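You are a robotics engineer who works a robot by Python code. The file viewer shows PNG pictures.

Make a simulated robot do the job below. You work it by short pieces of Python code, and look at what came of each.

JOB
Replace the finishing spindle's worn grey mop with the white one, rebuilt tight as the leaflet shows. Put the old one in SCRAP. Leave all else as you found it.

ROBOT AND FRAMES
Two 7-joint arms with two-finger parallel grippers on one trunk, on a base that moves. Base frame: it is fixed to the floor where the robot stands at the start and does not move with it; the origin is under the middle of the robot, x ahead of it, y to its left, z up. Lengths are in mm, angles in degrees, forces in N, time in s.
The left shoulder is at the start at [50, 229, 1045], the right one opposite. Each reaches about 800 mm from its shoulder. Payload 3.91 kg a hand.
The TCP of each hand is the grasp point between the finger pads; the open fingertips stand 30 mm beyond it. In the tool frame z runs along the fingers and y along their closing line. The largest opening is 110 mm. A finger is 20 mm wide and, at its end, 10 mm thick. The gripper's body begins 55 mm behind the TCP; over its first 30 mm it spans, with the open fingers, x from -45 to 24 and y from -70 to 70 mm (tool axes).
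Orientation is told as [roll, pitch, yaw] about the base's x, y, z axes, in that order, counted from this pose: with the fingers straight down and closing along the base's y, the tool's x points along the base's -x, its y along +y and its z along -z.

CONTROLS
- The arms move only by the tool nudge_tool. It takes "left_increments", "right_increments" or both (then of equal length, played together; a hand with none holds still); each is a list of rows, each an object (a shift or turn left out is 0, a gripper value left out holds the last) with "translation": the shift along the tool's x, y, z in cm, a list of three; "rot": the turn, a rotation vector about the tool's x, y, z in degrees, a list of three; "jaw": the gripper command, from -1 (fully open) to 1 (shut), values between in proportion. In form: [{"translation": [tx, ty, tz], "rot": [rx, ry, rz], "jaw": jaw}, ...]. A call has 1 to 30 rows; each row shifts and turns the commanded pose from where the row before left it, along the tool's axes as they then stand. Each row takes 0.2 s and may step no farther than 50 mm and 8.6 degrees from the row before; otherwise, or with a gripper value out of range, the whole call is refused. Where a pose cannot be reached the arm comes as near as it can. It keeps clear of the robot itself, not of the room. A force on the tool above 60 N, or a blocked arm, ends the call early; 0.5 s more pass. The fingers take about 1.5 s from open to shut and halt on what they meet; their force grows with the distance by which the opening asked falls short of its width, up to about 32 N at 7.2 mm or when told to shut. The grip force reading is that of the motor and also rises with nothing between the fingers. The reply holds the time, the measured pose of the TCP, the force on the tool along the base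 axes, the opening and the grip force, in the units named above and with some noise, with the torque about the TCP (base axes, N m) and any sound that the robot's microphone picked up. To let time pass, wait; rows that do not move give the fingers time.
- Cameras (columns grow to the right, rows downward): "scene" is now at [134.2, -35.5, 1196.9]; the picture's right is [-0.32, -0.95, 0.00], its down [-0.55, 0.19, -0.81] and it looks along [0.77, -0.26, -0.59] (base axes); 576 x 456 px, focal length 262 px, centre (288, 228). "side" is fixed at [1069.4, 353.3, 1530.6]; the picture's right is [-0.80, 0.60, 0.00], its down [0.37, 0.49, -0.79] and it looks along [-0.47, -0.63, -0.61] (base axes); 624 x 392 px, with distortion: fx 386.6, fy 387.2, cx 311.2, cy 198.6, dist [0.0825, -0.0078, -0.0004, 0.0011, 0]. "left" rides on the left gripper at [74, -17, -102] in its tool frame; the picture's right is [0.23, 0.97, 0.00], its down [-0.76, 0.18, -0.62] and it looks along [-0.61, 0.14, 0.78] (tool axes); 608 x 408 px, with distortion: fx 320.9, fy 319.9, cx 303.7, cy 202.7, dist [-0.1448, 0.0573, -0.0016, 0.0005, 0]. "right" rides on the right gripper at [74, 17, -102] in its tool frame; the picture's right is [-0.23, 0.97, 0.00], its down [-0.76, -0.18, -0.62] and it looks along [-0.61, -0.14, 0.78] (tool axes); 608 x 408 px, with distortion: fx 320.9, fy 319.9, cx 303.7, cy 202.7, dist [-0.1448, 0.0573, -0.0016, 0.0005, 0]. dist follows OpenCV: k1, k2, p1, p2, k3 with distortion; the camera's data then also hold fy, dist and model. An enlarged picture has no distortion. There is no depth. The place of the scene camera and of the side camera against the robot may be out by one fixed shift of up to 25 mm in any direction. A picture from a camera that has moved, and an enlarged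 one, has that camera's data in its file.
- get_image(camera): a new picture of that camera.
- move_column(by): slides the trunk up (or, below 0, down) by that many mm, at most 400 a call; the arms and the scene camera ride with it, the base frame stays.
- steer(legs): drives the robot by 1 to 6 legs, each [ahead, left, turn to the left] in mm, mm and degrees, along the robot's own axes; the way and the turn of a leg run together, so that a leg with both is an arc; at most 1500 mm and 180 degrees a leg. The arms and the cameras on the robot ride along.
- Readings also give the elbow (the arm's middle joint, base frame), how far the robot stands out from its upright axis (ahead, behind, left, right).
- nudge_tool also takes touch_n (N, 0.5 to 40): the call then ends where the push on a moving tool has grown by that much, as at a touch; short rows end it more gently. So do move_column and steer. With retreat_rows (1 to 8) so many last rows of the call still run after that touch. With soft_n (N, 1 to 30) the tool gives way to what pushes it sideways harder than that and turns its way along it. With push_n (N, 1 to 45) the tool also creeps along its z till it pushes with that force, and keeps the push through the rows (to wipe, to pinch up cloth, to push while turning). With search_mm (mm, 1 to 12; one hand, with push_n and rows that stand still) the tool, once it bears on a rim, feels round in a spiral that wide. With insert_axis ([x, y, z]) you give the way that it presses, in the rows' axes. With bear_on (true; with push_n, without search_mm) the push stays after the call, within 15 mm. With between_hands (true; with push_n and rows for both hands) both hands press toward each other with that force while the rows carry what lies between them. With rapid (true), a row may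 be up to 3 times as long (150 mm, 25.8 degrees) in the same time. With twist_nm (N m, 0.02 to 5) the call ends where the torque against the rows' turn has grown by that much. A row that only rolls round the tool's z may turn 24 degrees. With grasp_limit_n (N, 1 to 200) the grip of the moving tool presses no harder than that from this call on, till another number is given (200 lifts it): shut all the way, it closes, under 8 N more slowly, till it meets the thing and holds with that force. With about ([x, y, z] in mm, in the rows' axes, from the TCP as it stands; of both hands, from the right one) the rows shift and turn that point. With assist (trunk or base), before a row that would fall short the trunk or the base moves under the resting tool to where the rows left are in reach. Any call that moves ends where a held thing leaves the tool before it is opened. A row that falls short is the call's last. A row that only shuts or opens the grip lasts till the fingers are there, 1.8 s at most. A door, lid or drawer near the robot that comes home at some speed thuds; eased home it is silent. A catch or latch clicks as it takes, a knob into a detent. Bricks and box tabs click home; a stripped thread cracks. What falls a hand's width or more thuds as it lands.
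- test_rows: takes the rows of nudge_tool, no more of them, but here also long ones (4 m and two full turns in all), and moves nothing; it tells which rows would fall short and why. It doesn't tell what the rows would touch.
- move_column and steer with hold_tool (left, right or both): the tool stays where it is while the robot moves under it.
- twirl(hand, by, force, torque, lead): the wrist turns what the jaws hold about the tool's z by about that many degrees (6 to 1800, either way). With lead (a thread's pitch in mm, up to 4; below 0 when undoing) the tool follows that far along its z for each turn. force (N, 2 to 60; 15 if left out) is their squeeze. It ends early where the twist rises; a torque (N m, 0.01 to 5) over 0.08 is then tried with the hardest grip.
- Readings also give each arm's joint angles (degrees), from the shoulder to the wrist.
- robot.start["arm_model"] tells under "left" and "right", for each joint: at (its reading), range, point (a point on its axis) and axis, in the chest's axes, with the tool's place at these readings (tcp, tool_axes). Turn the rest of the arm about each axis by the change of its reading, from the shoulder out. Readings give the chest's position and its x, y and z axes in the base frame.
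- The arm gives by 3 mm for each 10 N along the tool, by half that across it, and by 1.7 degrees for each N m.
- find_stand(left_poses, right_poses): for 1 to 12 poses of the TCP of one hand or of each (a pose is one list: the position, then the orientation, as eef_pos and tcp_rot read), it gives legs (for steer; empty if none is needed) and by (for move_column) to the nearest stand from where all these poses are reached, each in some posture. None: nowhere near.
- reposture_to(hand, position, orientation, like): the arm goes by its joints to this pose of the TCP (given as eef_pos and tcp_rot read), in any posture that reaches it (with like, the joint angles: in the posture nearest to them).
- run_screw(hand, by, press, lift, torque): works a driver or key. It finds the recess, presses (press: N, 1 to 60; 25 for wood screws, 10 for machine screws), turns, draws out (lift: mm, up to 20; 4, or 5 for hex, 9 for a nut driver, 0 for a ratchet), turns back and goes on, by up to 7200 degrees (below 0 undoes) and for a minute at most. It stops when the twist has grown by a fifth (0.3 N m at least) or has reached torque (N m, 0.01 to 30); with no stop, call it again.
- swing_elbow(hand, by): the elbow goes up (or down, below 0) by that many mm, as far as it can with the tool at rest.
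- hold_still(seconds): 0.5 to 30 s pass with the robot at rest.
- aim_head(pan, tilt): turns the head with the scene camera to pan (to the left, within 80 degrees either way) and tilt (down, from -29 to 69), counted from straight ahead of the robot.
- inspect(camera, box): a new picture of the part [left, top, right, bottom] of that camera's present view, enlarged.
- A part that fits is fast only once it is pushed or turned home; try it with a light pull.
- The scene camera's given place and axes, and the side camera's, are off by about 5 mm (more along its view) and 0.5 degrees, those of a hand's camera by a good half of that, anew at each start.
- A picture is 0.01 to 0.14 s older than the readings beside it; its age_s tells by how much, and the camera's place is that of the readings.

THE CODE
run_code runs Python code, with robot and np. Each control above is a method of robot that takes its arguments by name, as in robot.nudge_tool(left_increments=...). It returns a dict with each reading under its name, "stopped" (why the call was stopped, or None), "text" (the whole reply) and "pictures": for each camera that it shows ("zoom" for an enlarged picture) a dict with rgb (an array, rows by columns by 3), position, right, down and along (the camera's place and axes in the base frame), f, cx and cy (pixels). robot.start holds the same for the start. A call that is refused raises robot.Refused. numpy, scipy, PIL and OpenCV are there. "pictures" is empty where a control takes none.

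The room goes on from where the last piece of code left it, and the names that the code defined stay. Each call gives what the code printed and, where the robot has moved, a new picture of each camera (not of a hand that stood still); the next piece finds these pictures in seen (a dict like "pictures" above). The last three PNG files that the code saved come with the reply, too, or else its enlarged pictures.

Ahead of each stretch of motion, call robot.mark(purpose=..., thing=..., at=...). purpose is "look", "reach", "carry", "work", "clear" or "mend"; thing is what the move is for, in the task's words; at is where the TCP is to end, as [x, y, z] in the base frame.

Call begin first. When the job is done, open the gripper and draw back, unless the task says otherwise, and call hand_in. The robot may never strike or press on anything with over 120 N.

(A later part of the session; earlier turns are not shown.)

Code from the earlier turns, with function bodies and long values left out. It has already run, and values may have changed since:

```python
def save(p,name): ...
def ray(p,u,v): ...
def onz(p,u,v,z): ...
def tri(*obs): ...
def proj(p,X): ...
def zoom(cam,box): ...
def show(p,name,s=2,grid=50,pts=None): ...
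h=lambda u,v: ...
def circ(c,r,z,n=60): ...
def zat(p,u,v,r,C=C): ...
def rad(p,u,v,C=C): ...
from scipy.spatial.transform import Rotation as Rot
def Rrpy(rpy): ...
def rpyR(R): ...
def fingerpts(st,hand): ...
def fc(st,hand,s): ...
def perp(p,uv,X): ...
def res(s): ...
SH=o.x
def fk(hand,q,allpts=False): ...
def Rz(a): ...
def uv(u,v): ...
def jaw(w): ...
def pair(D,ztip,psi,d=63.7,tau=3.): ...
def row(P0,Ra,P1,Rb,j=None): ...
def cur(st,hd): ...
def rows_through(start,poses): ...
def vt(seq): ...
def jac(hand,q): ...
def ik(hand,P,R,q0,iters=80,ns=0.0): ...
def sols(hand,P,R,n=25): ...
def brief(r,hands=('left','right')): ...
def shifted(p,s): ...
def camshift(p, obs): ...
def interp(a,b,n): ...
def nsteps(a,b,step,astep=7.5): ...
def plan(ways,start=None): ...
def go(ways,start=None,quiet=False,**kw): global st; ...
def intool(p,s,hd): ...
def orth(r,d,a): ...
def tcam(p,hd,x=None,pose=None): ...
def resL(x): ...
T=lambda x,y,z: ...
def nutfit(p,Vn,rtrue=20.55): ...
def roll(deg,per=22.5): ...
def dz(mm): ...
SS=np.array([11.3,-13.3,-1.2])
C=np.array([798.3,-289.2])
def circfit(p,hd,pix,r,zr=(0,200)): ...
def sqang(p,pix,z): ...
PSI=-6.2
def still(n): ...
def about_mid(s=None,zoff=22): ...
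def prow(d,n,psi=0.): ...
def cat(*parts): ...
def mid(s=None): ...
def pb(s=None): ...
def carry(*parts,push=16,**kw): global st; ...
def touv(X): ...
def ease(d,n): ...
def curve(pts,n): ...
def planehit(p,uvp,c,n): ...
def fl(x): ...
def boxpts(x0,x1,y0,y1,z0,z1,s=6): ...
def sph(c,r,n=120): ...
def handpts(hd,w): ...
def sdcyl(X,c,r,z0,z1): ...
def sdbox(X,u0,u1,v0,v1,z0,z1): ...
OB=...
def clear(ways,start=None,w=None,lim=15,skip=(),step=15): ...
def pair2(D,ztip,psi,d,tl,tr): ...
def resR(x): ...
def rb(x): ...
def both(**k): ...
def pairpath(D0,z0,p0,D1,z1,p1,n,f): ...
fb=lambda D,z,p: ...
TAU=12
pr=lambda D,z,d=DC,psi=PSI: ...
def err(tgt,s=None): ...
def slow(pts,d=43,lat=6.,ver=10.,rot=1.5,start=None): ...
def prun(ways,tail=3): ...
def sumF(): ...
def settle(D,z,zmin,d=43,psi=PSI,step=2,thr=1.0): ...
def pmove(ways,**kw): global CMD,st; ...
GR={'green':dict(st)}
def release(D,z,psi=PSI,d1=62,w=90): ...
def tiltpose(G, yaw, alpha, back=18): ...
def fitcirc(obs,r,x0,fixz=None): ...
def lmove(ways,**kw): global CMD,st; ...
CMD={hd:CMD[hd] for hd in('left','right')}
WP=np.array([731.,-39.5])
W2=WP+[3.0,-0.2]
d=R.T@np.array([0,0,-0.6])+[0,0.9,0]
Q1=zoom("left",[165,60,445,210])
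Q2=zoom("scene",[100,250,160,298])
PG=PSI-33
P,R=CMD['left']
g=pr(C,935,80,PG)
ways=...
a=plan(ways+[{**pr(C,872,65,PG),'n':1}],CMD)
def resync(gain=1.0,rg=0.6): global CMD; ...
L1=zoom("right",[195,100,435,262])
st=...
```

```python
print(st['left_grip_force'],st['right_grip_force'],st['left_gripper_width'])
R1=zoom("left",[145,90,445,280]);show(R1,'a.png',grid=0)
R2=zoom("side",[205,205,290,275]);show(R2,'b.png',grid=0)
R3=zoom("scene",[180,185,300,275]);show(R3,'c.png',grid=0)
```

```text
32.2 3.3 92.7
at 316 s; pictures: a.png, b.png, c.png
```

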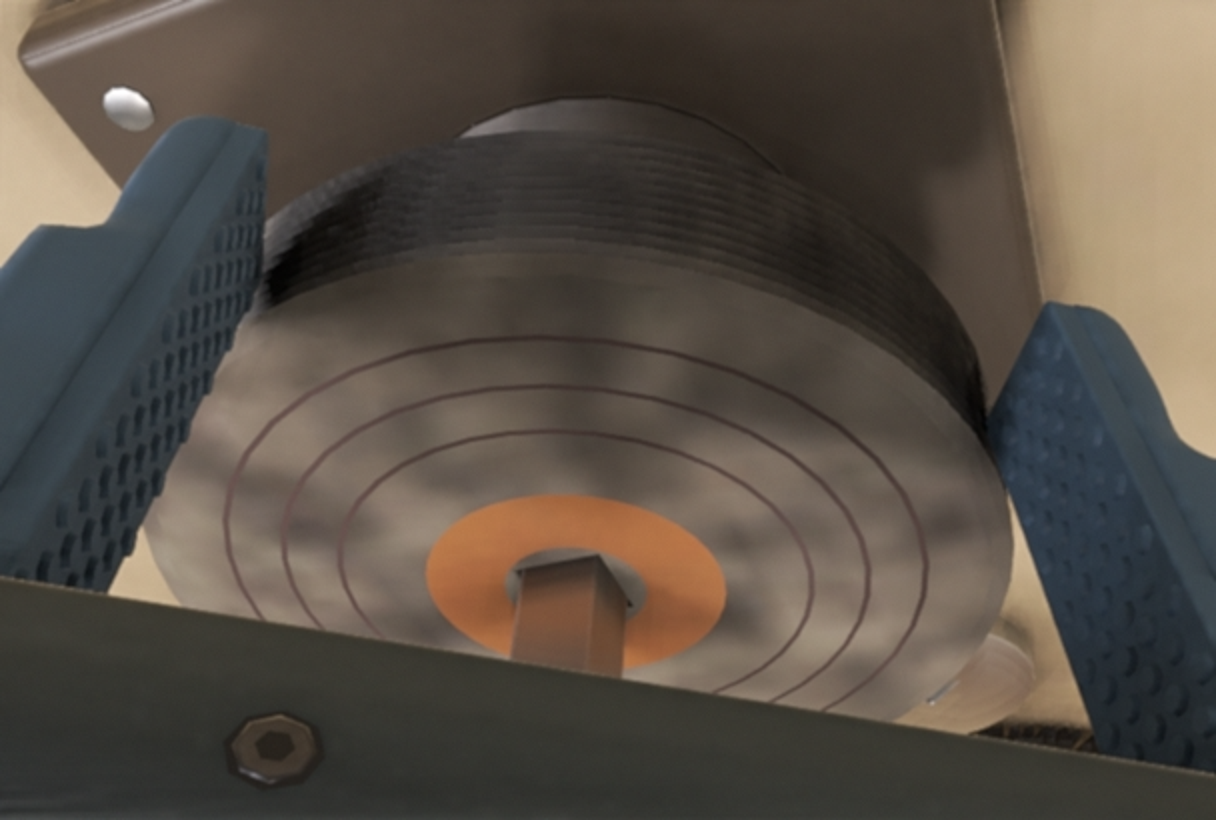

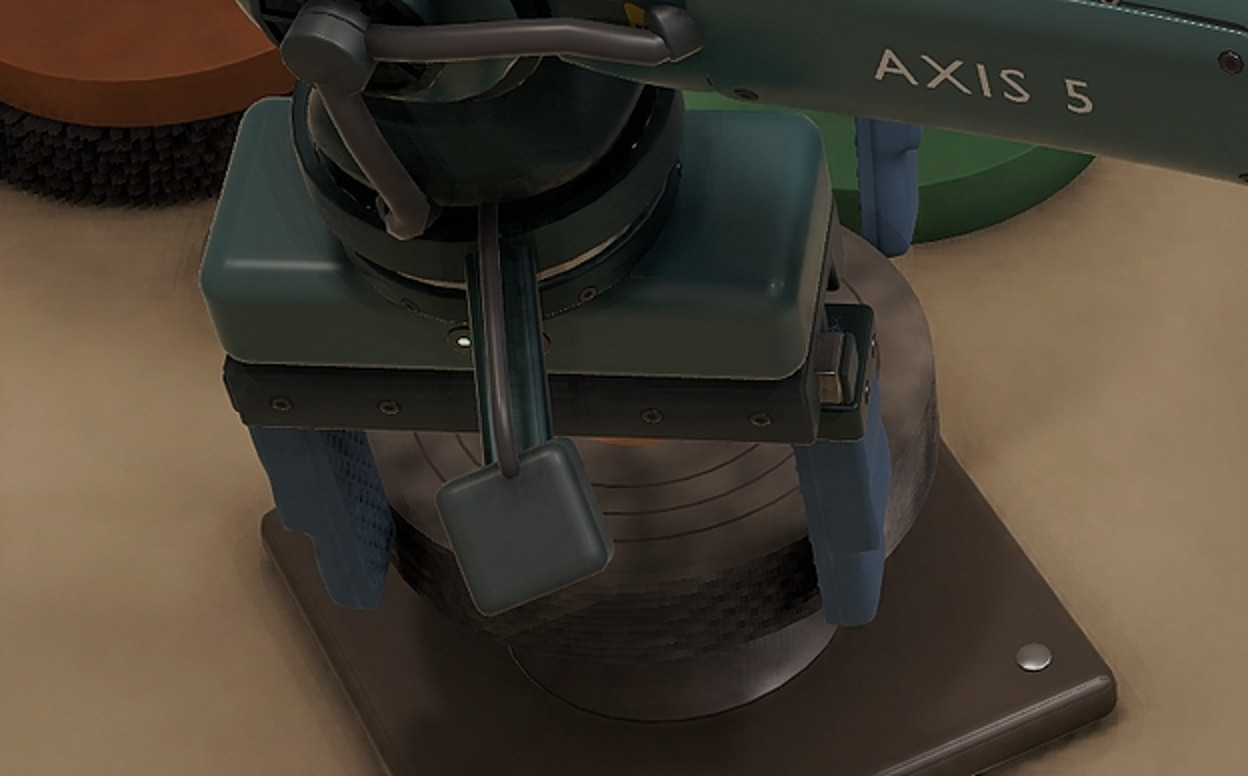

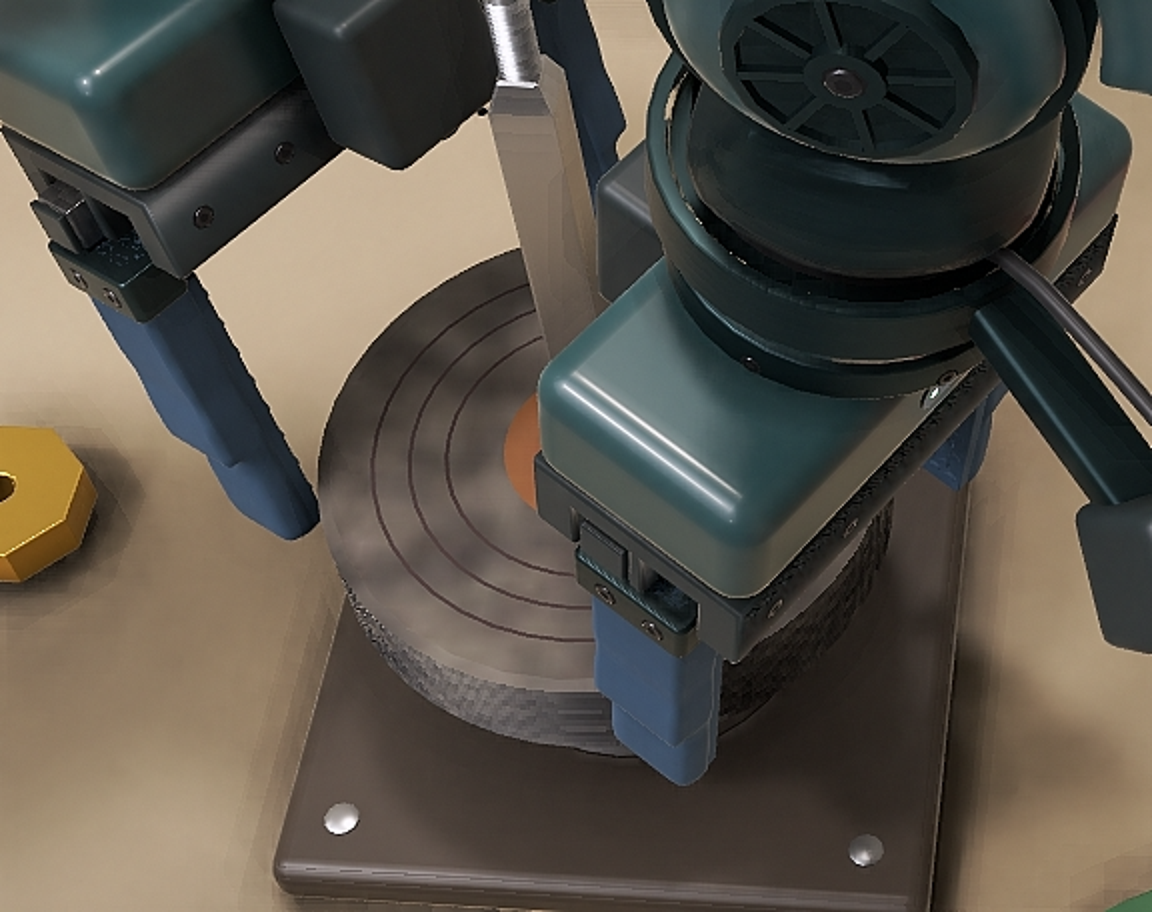

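```python
CC=C+np.array([-1.9,-3.5])
robot.mark(purpose="carry",thing="worn grey mop",at=[*uv(-35,-448),845])
prun(slow([(C,872,PG),(CC,875,PG),(CC,898,PG)],d=41.5,lat=2,ver=7));print(st['left_grip_force'],st['right_grip_force'])
L2=zoom("right",[195,100,435,262]);save({'rgb':np.vstack([L1['rgb'],L2['rgb']])},'a.png')
```

```text
t 318.1 None mid [ 796.8 -291.7  925.2] sep 118.5 psi -39.2 dz 0.0 sumF [-3.2 -2.8 -3.3] Fl [13.82 17.96 -1.88] Fr [-17.06 -20.73  -1.42] rot [-0.2, -10.1, -129.3] [0.2, -9.3, 51.6] M [0.56, -0.43, -0.44] [-0.58, 0.53, 0.4] out [554.0, 295.0, 469.0, 312.0] chest z 1215.5 {}
   w 92.6 81.0 el [667.0, 11.2, 1114.8] [655.7, -648.8, 1150.7]
32.3 3.9
at 318 s; pictures: scene, right, left, side, a.png
```

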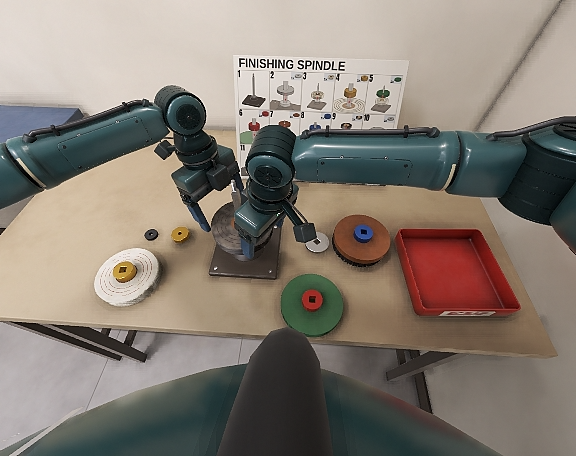

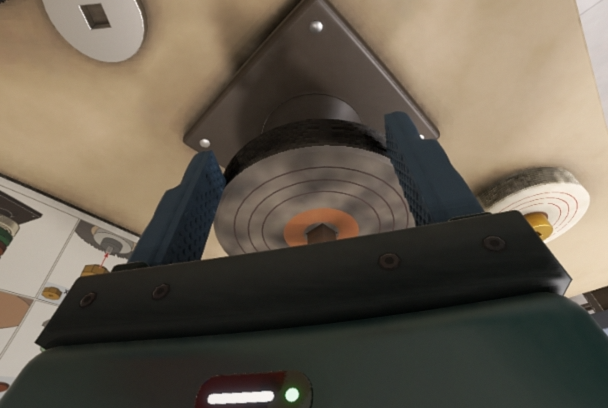

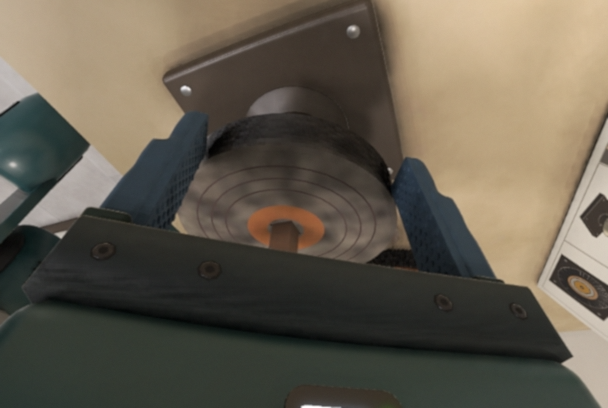

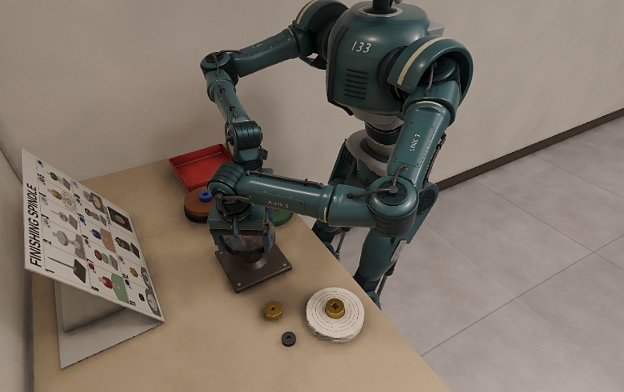

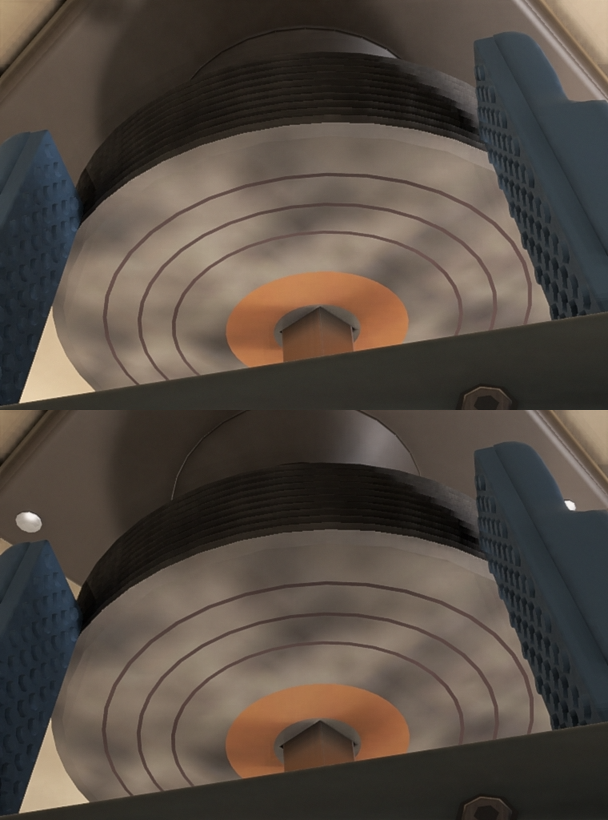

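```python
CC2=CC+[-0.8,-0.7]
prun(slow([(CC,898,PG),(CC2,910,PG),(CC2,1048,PG)],d=41.5,ver=10))
T1=shifted(zoom("side",[300,120,460,320]),SS);show(T1,'a.png')
T2=shifted(zoom("scene",[385,220,530,330]),SH);show(T2,'b.png')
```

```text
t 322.2 None mid [ 797.5 -292.2 1075.4] sep 116.0 psi -38.5 dz 2.7 sumF [ 0.2 -0.2 -1. ] Fl [20.6  22.82 -0.48] Fr [-20.45 -23.07  -0.57] rot [-0.1, -9.5, -128.8] [-0.1, -9.2, 51.8] M [0.7, -0.54, -0.3] [-0.65, 0.54, 0.53] out [553.0, 295.0, 471.0, 312.0] chest z 1216.1 {}
   w 92.4 81.4 el [683.1, 10.4, 1182.2] [665.8, -648.1, 1226.2]
at 322 s; pictures: scene, right, left, side, a.png, b.png
```

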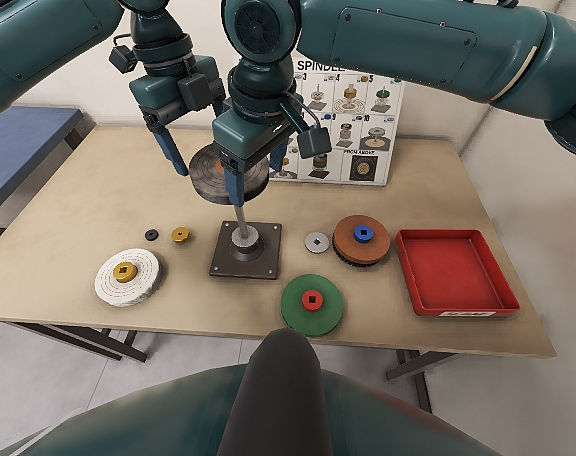

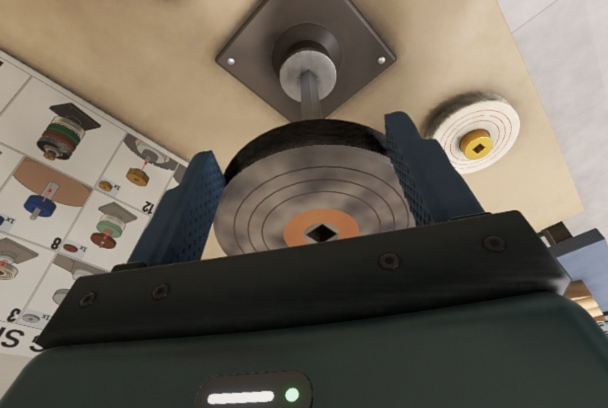

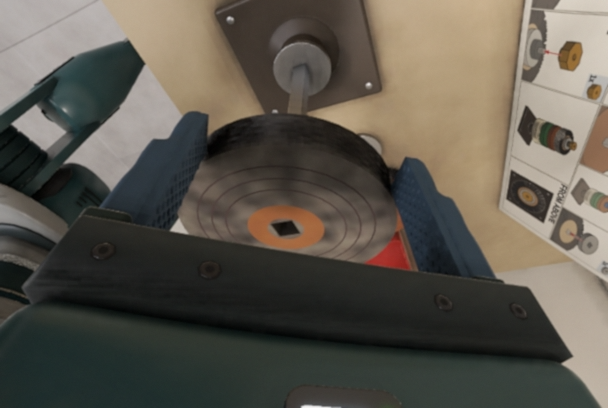

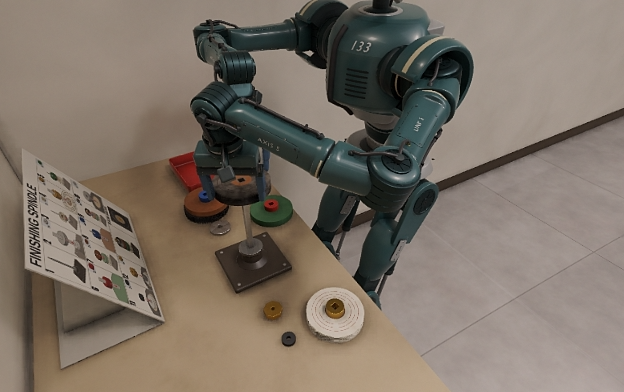

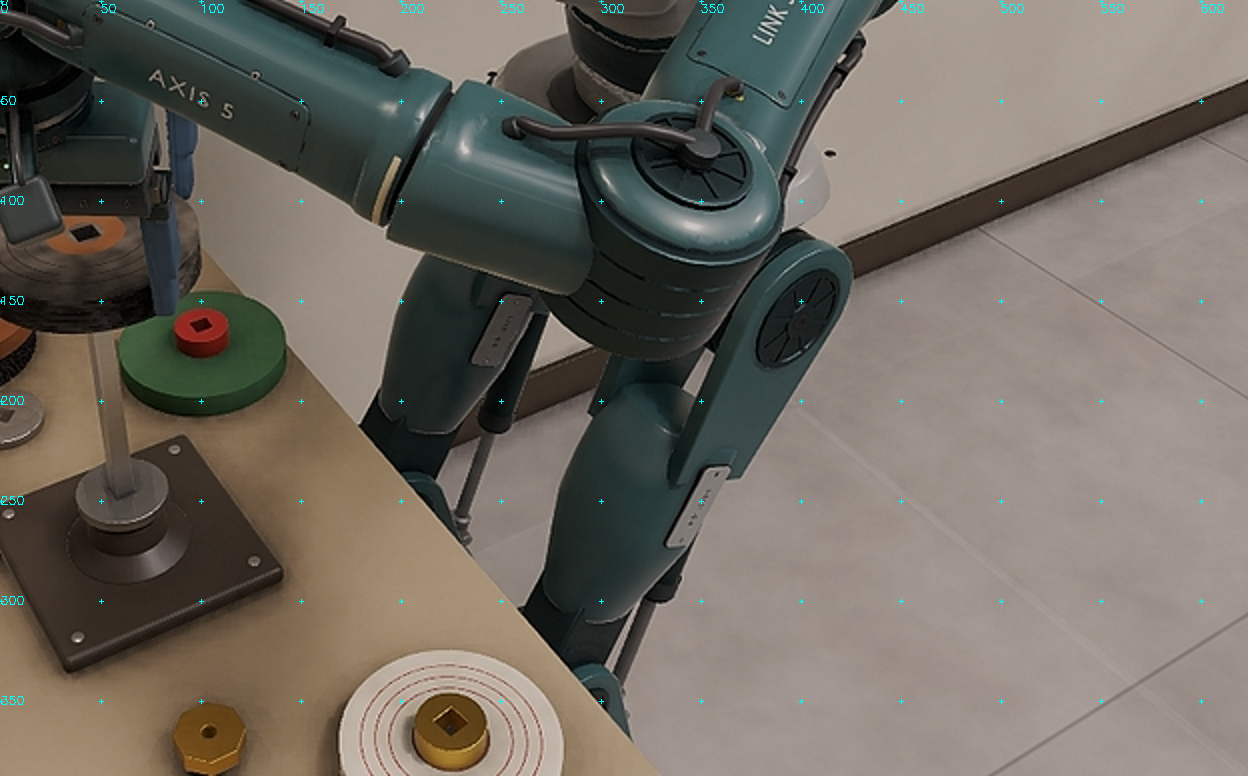

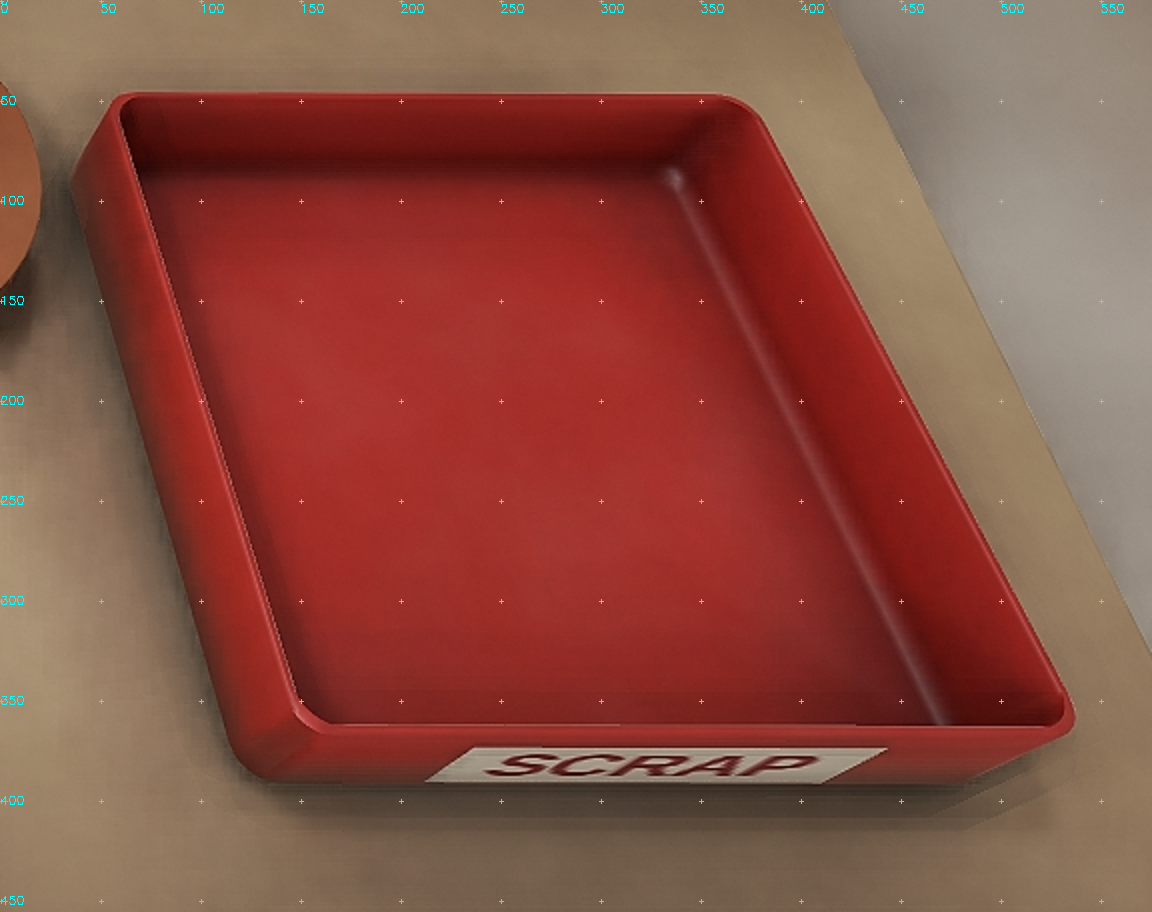

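```python
RB=np.array([341.8,-352.9]);HD=-6.4
def torobot(X,RB=RB,HD=HD): return (Rz(-HD)@np.array([X[0]-RB[0],X[1]-RB[1],X[2]]))
def onplane(p,uvp,axis,val):
    o,d=ray(p,*h(*uvp));o_=torobot(o);d_=Rz(-HD)@d;return (o_+d_*(val-o_[axis])/d_[axis]).round()
print('hip hub',onplane(T1,(799,318),0,0))
for l in (140,170):
  for q in [(610,385),(562,480),(547,570)]: print('thigh',l,onplane(T1,q,1,l))
for q in [(121,95),(762,100),(1074,730),(305,730)]: print(touv(onz(T2,*h(*q),837)).round())
print('disc',torobot([*mid()[:2],0]).round(),'elbows',torobot(st['left_elbow']).round(),torobot(st['right_elbow']).round())
TRAY=uv(-35.3,-448.3)
for ru,rv,dh in[(-440,-150,-53),(-440,-130,-53),(-445,-165,-53)]:
    RT=uv(ru,rv);t=torobot([*TRAY,0],RT,HD+dh)
    D=RB+(Rz(HD)@t)[:2]
    e=Rz(dh)@torobot(st['right_elbow'])
    pp=pr(D,815,57,PG);q,er,pts_=ik('right',torobot(pp['right'][0])-[-7,0,1216],Rz(-HD)@pp['right'][1],st['right_joint angles'])
    e2=Rz(dh)@pts_[3]
    print((ru,rv,dh),t.round(),'elbow v now',round(rv+e[1]),'low',round(rv+e2[1]),robot.test_rows(**plan([{**pr(D,1000,41.5,PG),'n':3},{**pr(D,812,41.5,PG),'n':6}],CMD))['text'])
```

```text
hip hub [  0. 230. 898.]
thigh 140 [ 78. 140. 805.]
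thigh 140 [113. 140. 726.]
thigh 140 [117. 140. 629.]
thigh 170 [105. 170. 839.]
thigh 170 [139. 170. 764.]
thigh 170 [143. 170. 672.]
[  51. -356.]
[  62. -544.]
[-125. -551.]
[-138. -365.]
disc [446. 111.   0.] elbows [ 299.  399. 1182.] [ 355. -257. 1226.]
(-440, -150, -53) [481. 145.   0.] elbow v now -588 low -553 every row is in reach
(-440, -130, -53) [497. 133.   0.] elbow v now -568 low -537 every row is in reach
(-445, -165, -53) [472. 158.   0.] elbow v now -603 low -561 every row is in reach
at 322 s; pictures: scene, side
```

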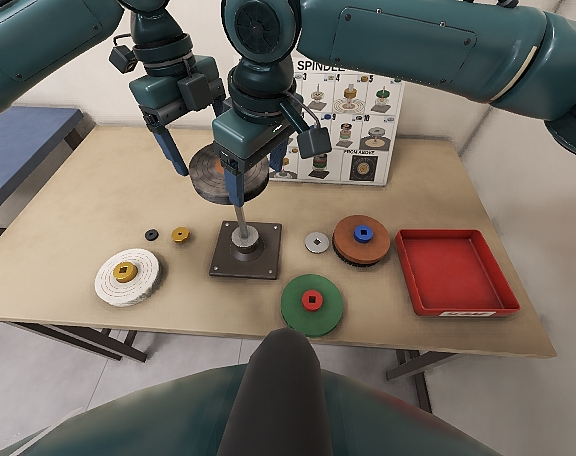

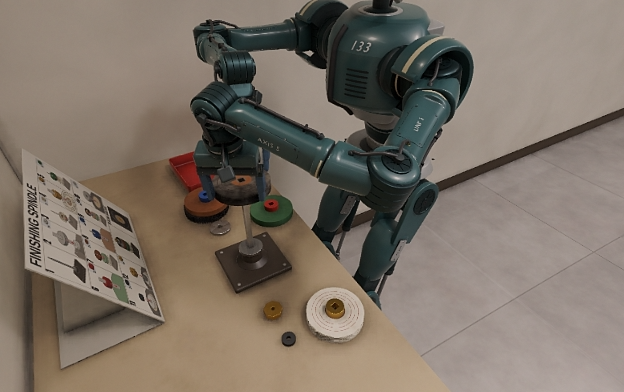

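```python
def base(): 
    b=st['robot x, y, heading'];return np.array(b[:2]),b[2]
def leg_to(RT,HT):
    RB,HD=base();d=(Rz(-HD)@np.r_[RT-RB,0]);th=HT-HD;k=np.sinc(np.radians(th)/2/np.pi)
    a=Rz(-th/2)@d/k;return [float(a[0]),float(a[1]),float(th)]
def drive(RT,HT):
    global st,CMD
    RB,HD=base();st=robot.steer(legs=[leg_to(RT,HT)]);RB2,HD2=base();Q=Rz(HD2-HD)
    CMD={hd:(np.r_[RB2,0]+Q@(CMD[hd][0]-np.r_[RB,0]),Q@CMD[hd][1]) for hd in('left','right')}
    pb();print('base',RB2,HD2,touv(RB2).round())
    return lambda X:(np.r_[RB2,0]+Q@(np.r_[X[:2],0]-np.r_[RB,0]))[:2],HD2-HD
RT=uv(-470,-150);t=torobot([*TRAY,0],RT,HD-53);D=RB+(Rz(HD)@t)[:2]
txt=robot.test_rows(**plan([{**pr(D,1000,41.5,PG),'n':3},{**pr(D,808,41.5,PG),'n':6},{**pr(D,808,62,PG),'n':2}],CMD))['text'];print(t.round(),txt,leg_to(RT,HD-53))
if 'every row' in txt:
    f,dh=drive(RT,HD-53);Dn=f(CC2);PG2=PG+dh;print(Dn,PG2);err(CMD)
```

```text
[499. 169.   0.] every row is in reach [-3.939403688238809, -45.3420913344962, -53.0]
t 325.1 None mid [ 631.2 -721.9 1075.2] sep 115.6 psi -91.9 dz 1.9 sumF [ 0.2 -1.7 -0.3] Fl [31.1 -3.3  0.1] Fr [-30.9   1.6  -0.4] rot [-0.2, -9.7, 177.8] [0.0, -9.1, -1.5] M [0.0, -0.86, -0.31] [0.05, 0.83, 0.46] out [553.0, 295.0, 471.0, 312.0] chest z 1216.0 {}
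base [ 308.7 -386.8] -59.6 [-476. -150.]
[ 628.18042558 -714.52999202] -92.4
  err left [13.  -7.3 -1.2] [ 0.1 -2.3  0.2]
  err right [-7.1 -7.5 -3.1] [0.1 2.9 0.9]
at 325 s; pictures: scene, right, left, side
```

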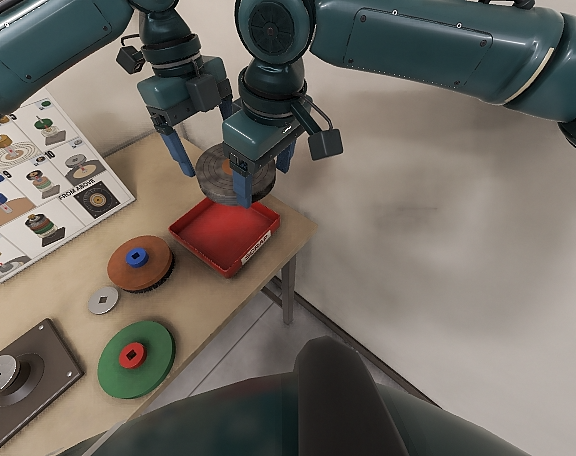

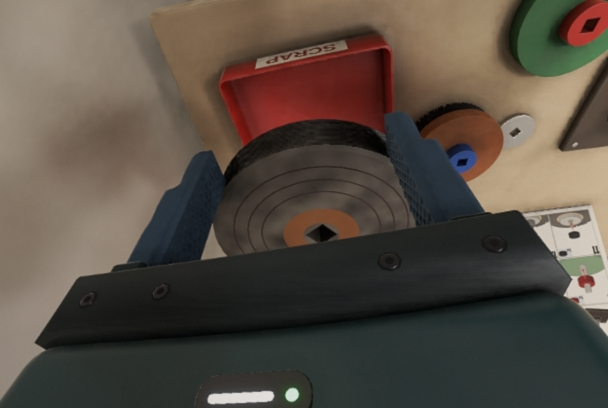

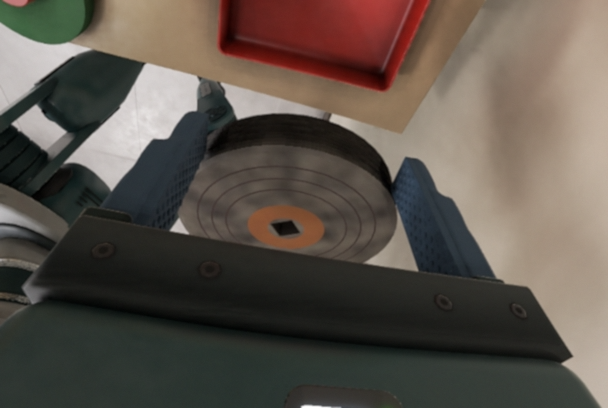

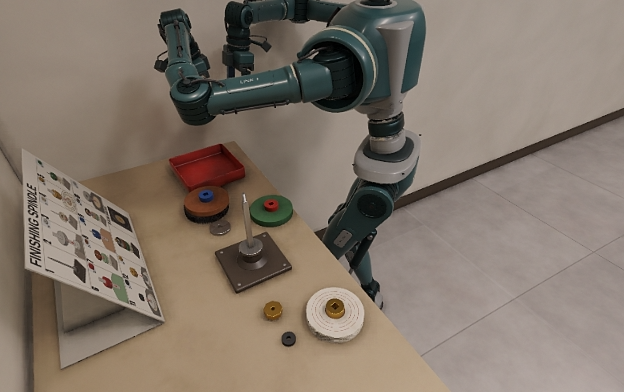

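```python
TRAY=uv(-36,-451);disc=mid()[:2]+[2.9,0];DT=Dn+TRAY-disc;print(TRAY,DT)
ways=slow([(Dn,1048,PG2),(Dn+(DT-Dn)*0.9,950,PG2),(DT,900,PG2),(DT,862,PG2)],d=41.5,lat=6,ver=10);print(len(ways))
prun(ways)
U1=zoom("scene",[165,185,295,295]);show(U1,'a.png')
U2=zoom("side",[160,115,260,200]);show(U2,'b.png')
```

```text
[ 713.80285587 -733.67410795] [ 707.93328145 -726.30409997]
26
t 331.0 None mid [ 711.6 -734.7  889.8] sep 115.8 psi -92.3 dz 6.1 sumF [ 0.2 -0.5 -0.8] Fl [26.51 -4.67  0.7 ] Fr [-26.36   4.18  -1.53] rot [0.0, -9.6, 177.7] [-0.1, -9.3, -1.5] M [0.04, -0.77, -0.16] [-0.09, 0.73, 0.58] out [605.0, 295.0, 463.0, 295.0] chest z 1218.5 {}
   w 92.5 81.4 el [792.2, -439.1, 1110.4] [329.3, -771.9, 1131.0]
at 331 s; pictures: scene, right, left, side, a.png, b.png
```

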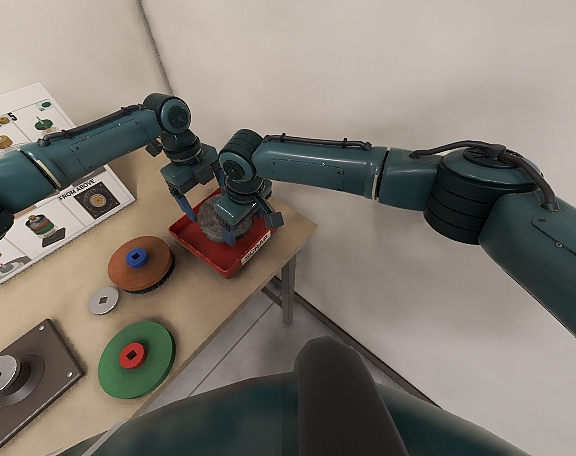

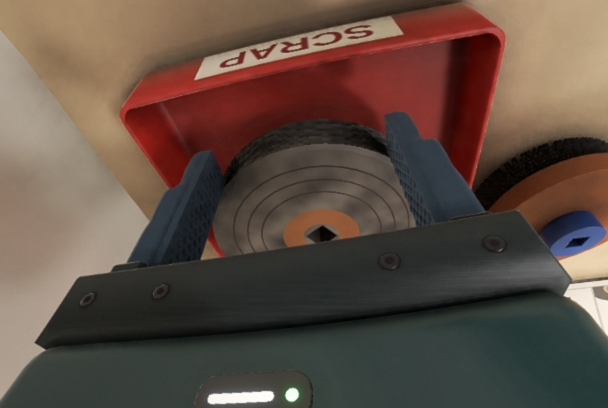

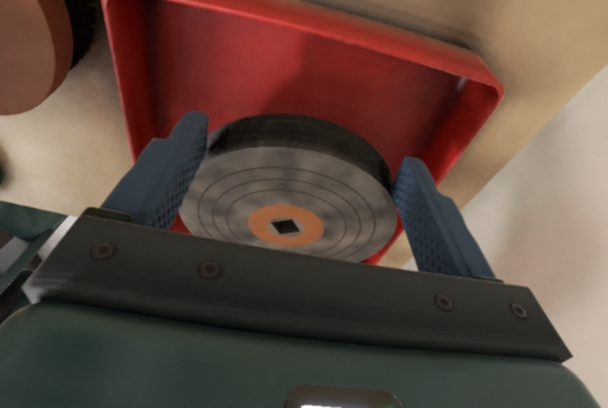

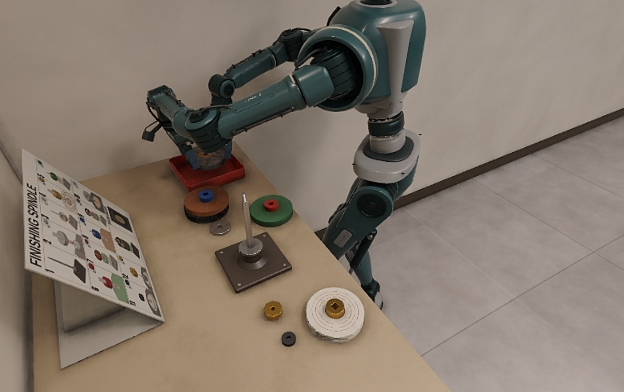

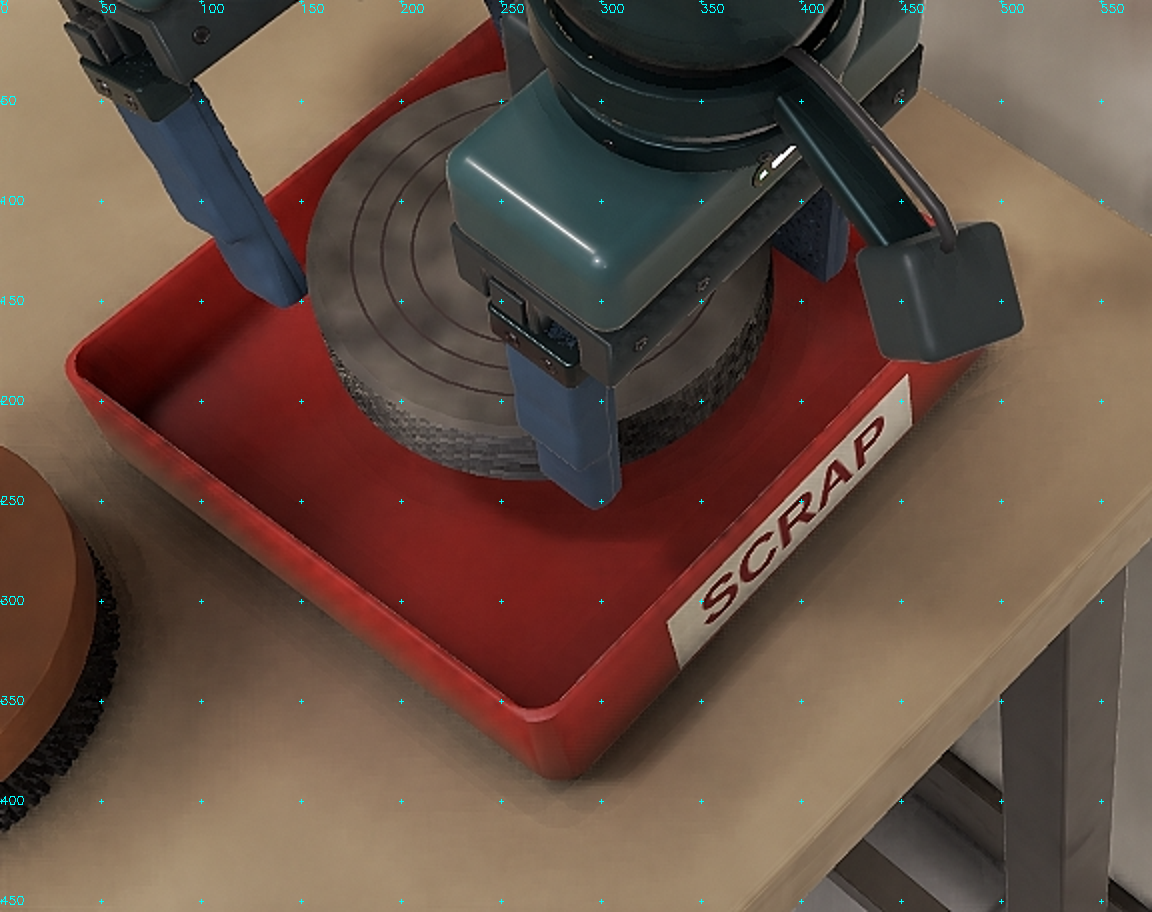

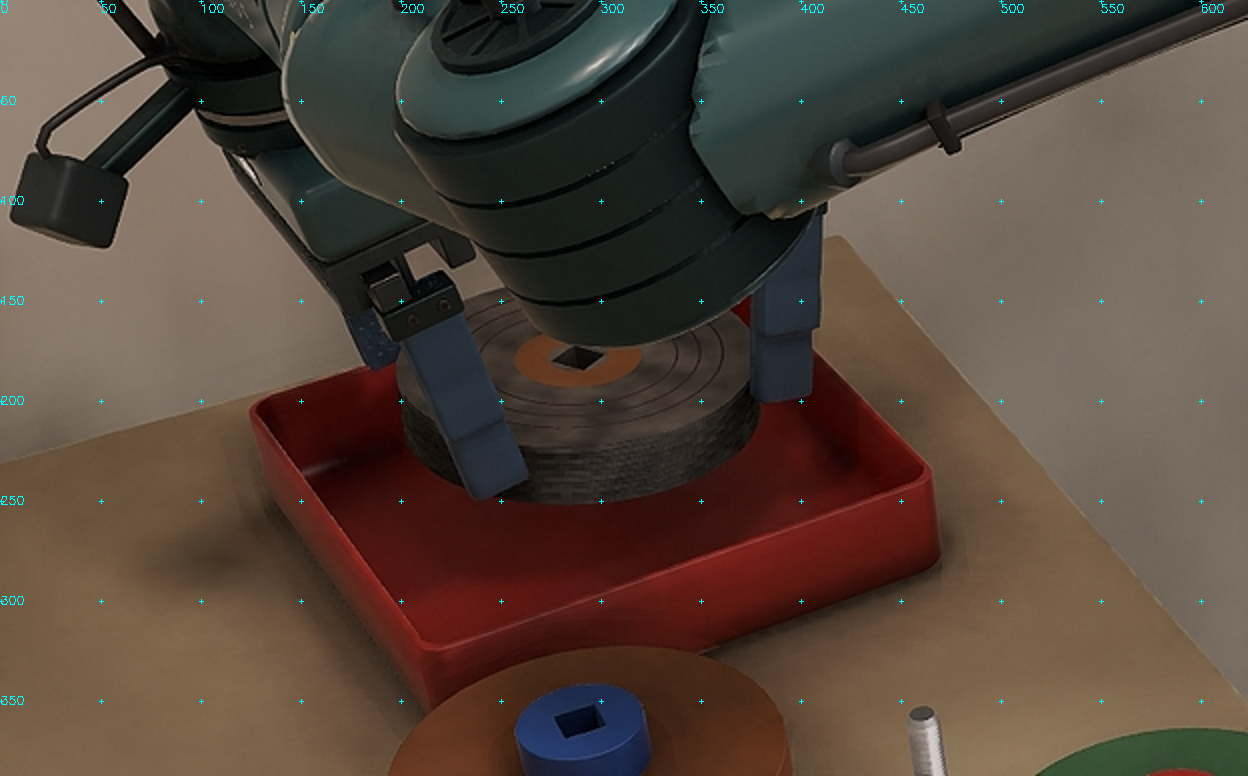

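```python
pl=tcam(seen['left'],'left',pose=cur(st,'left'));prr=tcam(seen['right'],'right',pose=cur(st,'right'))
print('right cam corners',[touv(onz(prr,u,v,837)).round() for u,v in[(126,112),(499,33)]],'left cam',[touv(onz(pl,u,v,837)).round() for u,v in[(497,90),(113,30)]])
for hd in('left','right'): print(hd,[touv(q).round() for q in fingerpts(st,hd)[[3,7]]])
u2=shifted(U2,SS);print('mop',touv(onz(u2,*h(578,358),872)).round())
```

```text
right cam corners [array([-115., -541.]), array([-126., -360.])] left cam [array([  63., -531.]), array([  35., -350.])]
left [array([  21., -392.]), array([  28., -504.])]
right [array([ -97., -507.]), array([-105., -406.])]
mop [ -38. -446.]
at 331 s; pictures: none, as the robot has not moved
```

```python
prun(slow([(DT,862,PG2),(DT,821,PG2)],d=41.5,ver=7))
zt=settle(DT,821,808,d=41.5,psi=PG2,step=2,thr=3);print(zt)
```

```text
t 333.1 None mid [ 712.4 -734.4  849. ] sep 115.5 psi -91.2 dz 0.8 sumF [ 2.6 -1.3  5.2] Fl [29.05 -4.79 -0.67] Fr [-26.44   3.49   5.82] rot [0.0, -9.5, 177.8] [0.0, -9.8, -1.6] M [-0.04, -0.78, -0.14] [0.05, 0.68, 0.55] out [604.0, 295.0, 453.0, 295.0] chest z 1215.3 {}
   w 92.4 81.5 el [785.8, -441.8, 1093.1] [331.5, -763.0, 1116.0]
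821
at 333 s; pictures: scene, right, left, side
```

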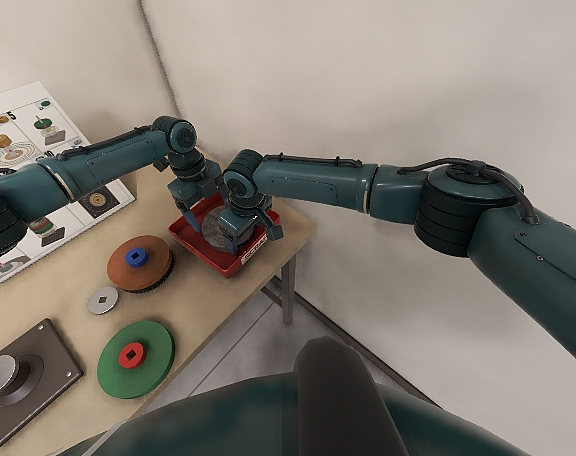

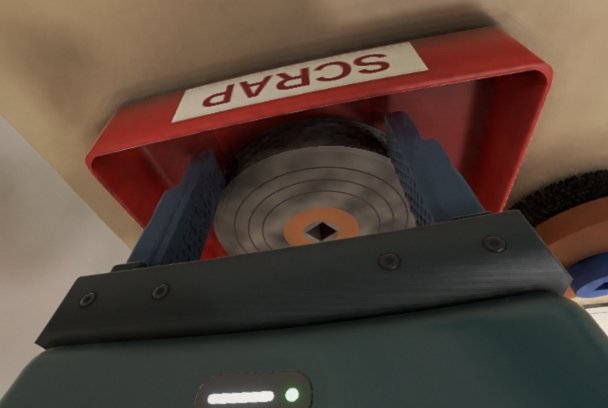

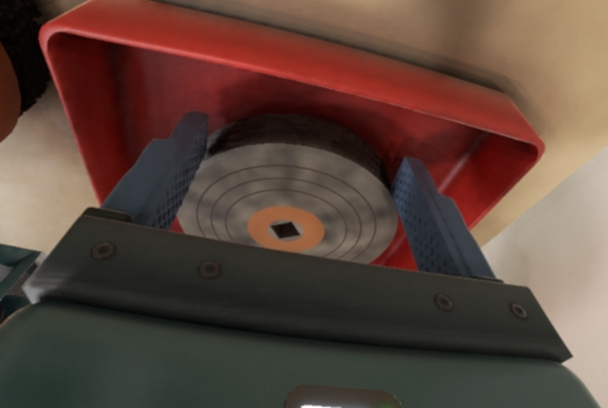

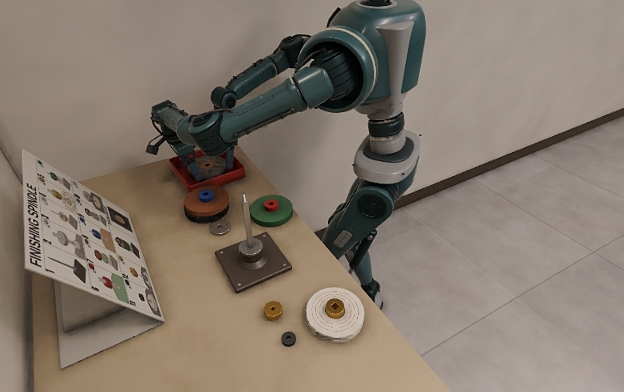

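```python
robot.mark(purpose="clear",thing="worn grey mop",at=[*TRAY,900])
pmove([{**pr(DT,819.5,54,PG2),'n':4},{**pr(DT,820,57,PG2),'n':1,'w':{'left':104,'right':94}},{**pr(DT,822,58,PG2),'n':1},{**pr(DT,862,60,PG2),'n':3}]);err(CMD)
```

```text
t 335.4 None mid [ 709.2 -734.7  890.8] sep 129.2 psi -91.3 dz -4.9 sumF [-0.4 -1.5  0.4] Fl [ 0.  -0.9  0.6] Fr [-0.4 -0.6 -0.2] rot [0.0, -12.0, 177.3] [0.2, -12.3, -2.7] M [0.03, -0.01, 0.03] [0.02, -0.01, -0.03] out [608.0, 295.0, 462.0, 295.0] chest z 1215.2 {}
   w 104.0 93.6 el [796.2, -437.5, 1111.1] [312.8, -784.9, 1130.3]
  err left [-0.4 -7.  -3. ] [-0.   0.  -0.3]
  err right [ 2.8 -9.7  1.9] [ 0.2 -0.3 -0.3]
at 335 s; pictures: scene, right, left, side
```

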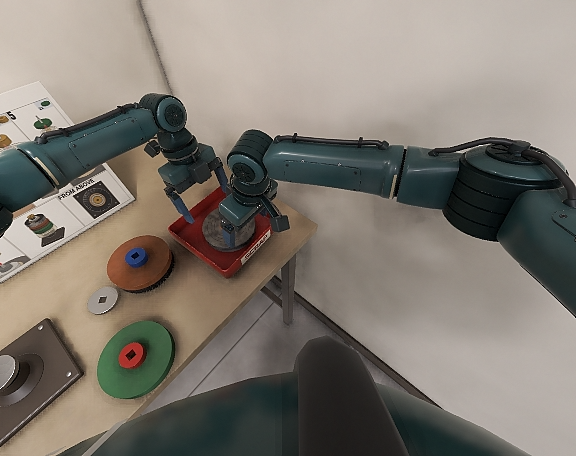

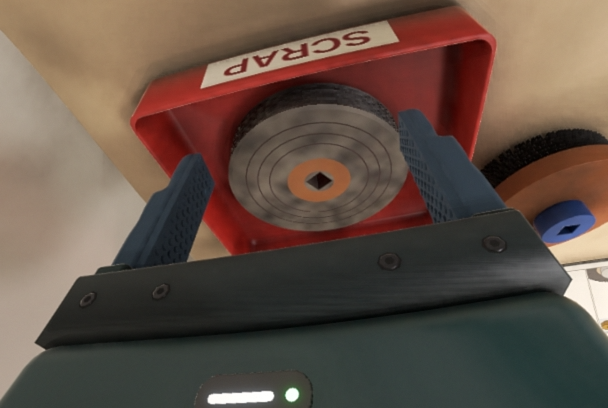

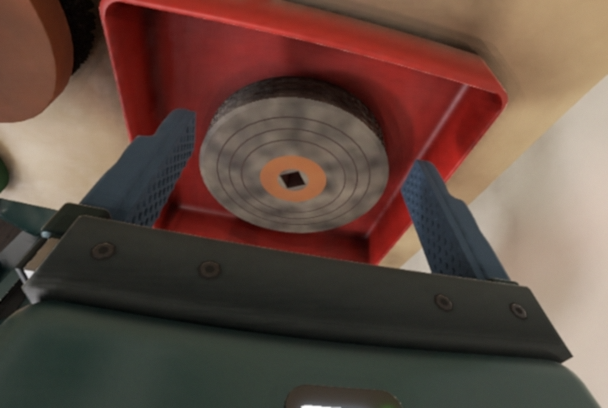

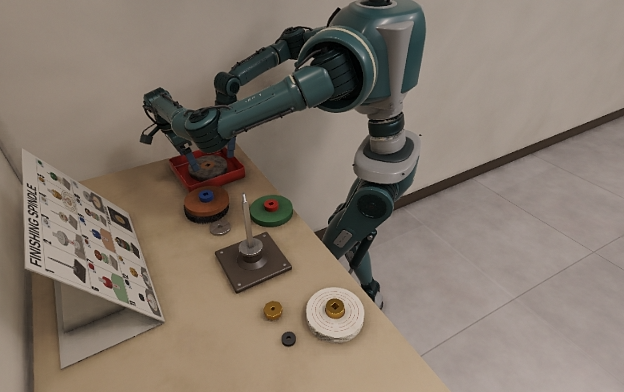

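```python
resync(0.9,0.6)
RB,HD=base();Dh=RB+(Rz(HD)@[447,113,0])[:2]
WP=np.array([732.8,-40.0]);PW=PSI+10.9
robot.mark(purpose="reach",thing="white mop",at=[*WP,840])
pmove([{**pr((TRAY+Dh)/2,950,64,PG2+14),'step':30,'w':{'left':80,'right':80}},{**pr(Dh,1042,66,HD),'step':30}]);err(CMD)
RW=WP-(Rz(PW)@[447,113,0])[:2];print(touv(RW),leg_to(RW,PW))
f,dh=drive(RW,PW);err(CMD)
```

```text
t 337.5 None mid [ 631.6 -716.2 1071.6] sep 144.4 psi -60.2 dz 4.9 sumF [-0.5  0.7 -0.3] Fl [-0.9  0.8  0.1] Fr [ 0.4 -0.1 -0.4] rot [0.2, -12.0, -149.7] [0.1, -12.0, 30.4] M [-0.01, 0.01, 0.0] [-0.02, 0.0, -0.02] out [506.0, 295.0, 518.0, 340.0] chest z 1218.5 {}
   w 79.8 79.8 el [826.7, -390.2, 1169.6] [241.7, -837.4, 1223.1]
  err left [ 0.1 -1.   2.7] [-0.2 -0.1  0. ]
  err right [-0.3  0.1 -2.2] [0.1 0.  0.1]
[-509.5980871    45.18146487] [-107.46608971316759, 178.94563805726477, 64.4]
t 340.7 None mid [ 736.6  -46.6 1070.9] sep 145.8 psi 3.1 dz 5.7 sumF [ 0.7 -0.5  0.2] Fl [-0.1 -0.4  0.2] Fr [ 0.8 -0.1  0. ] rot [0.1, -11.9, -86.0] [0.0, -11.9, 94.0] M [0.0, -0.03, -0.02] [0.01, 0.01, 0.01] out [506.0, 295.0, 517.0, 341.0] chest z 1219.6 {}
base [ 298.8 -186.5] 3.7 [-508.   48.]
  err left [-0.3 -1.   2.5] [ 0.1 -0.1  0.3]
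  err right [-1.7 -2.3 -3.2] [-0.1 -0.   0.3]
at 341 s; pictures: scene, right, left, side
```

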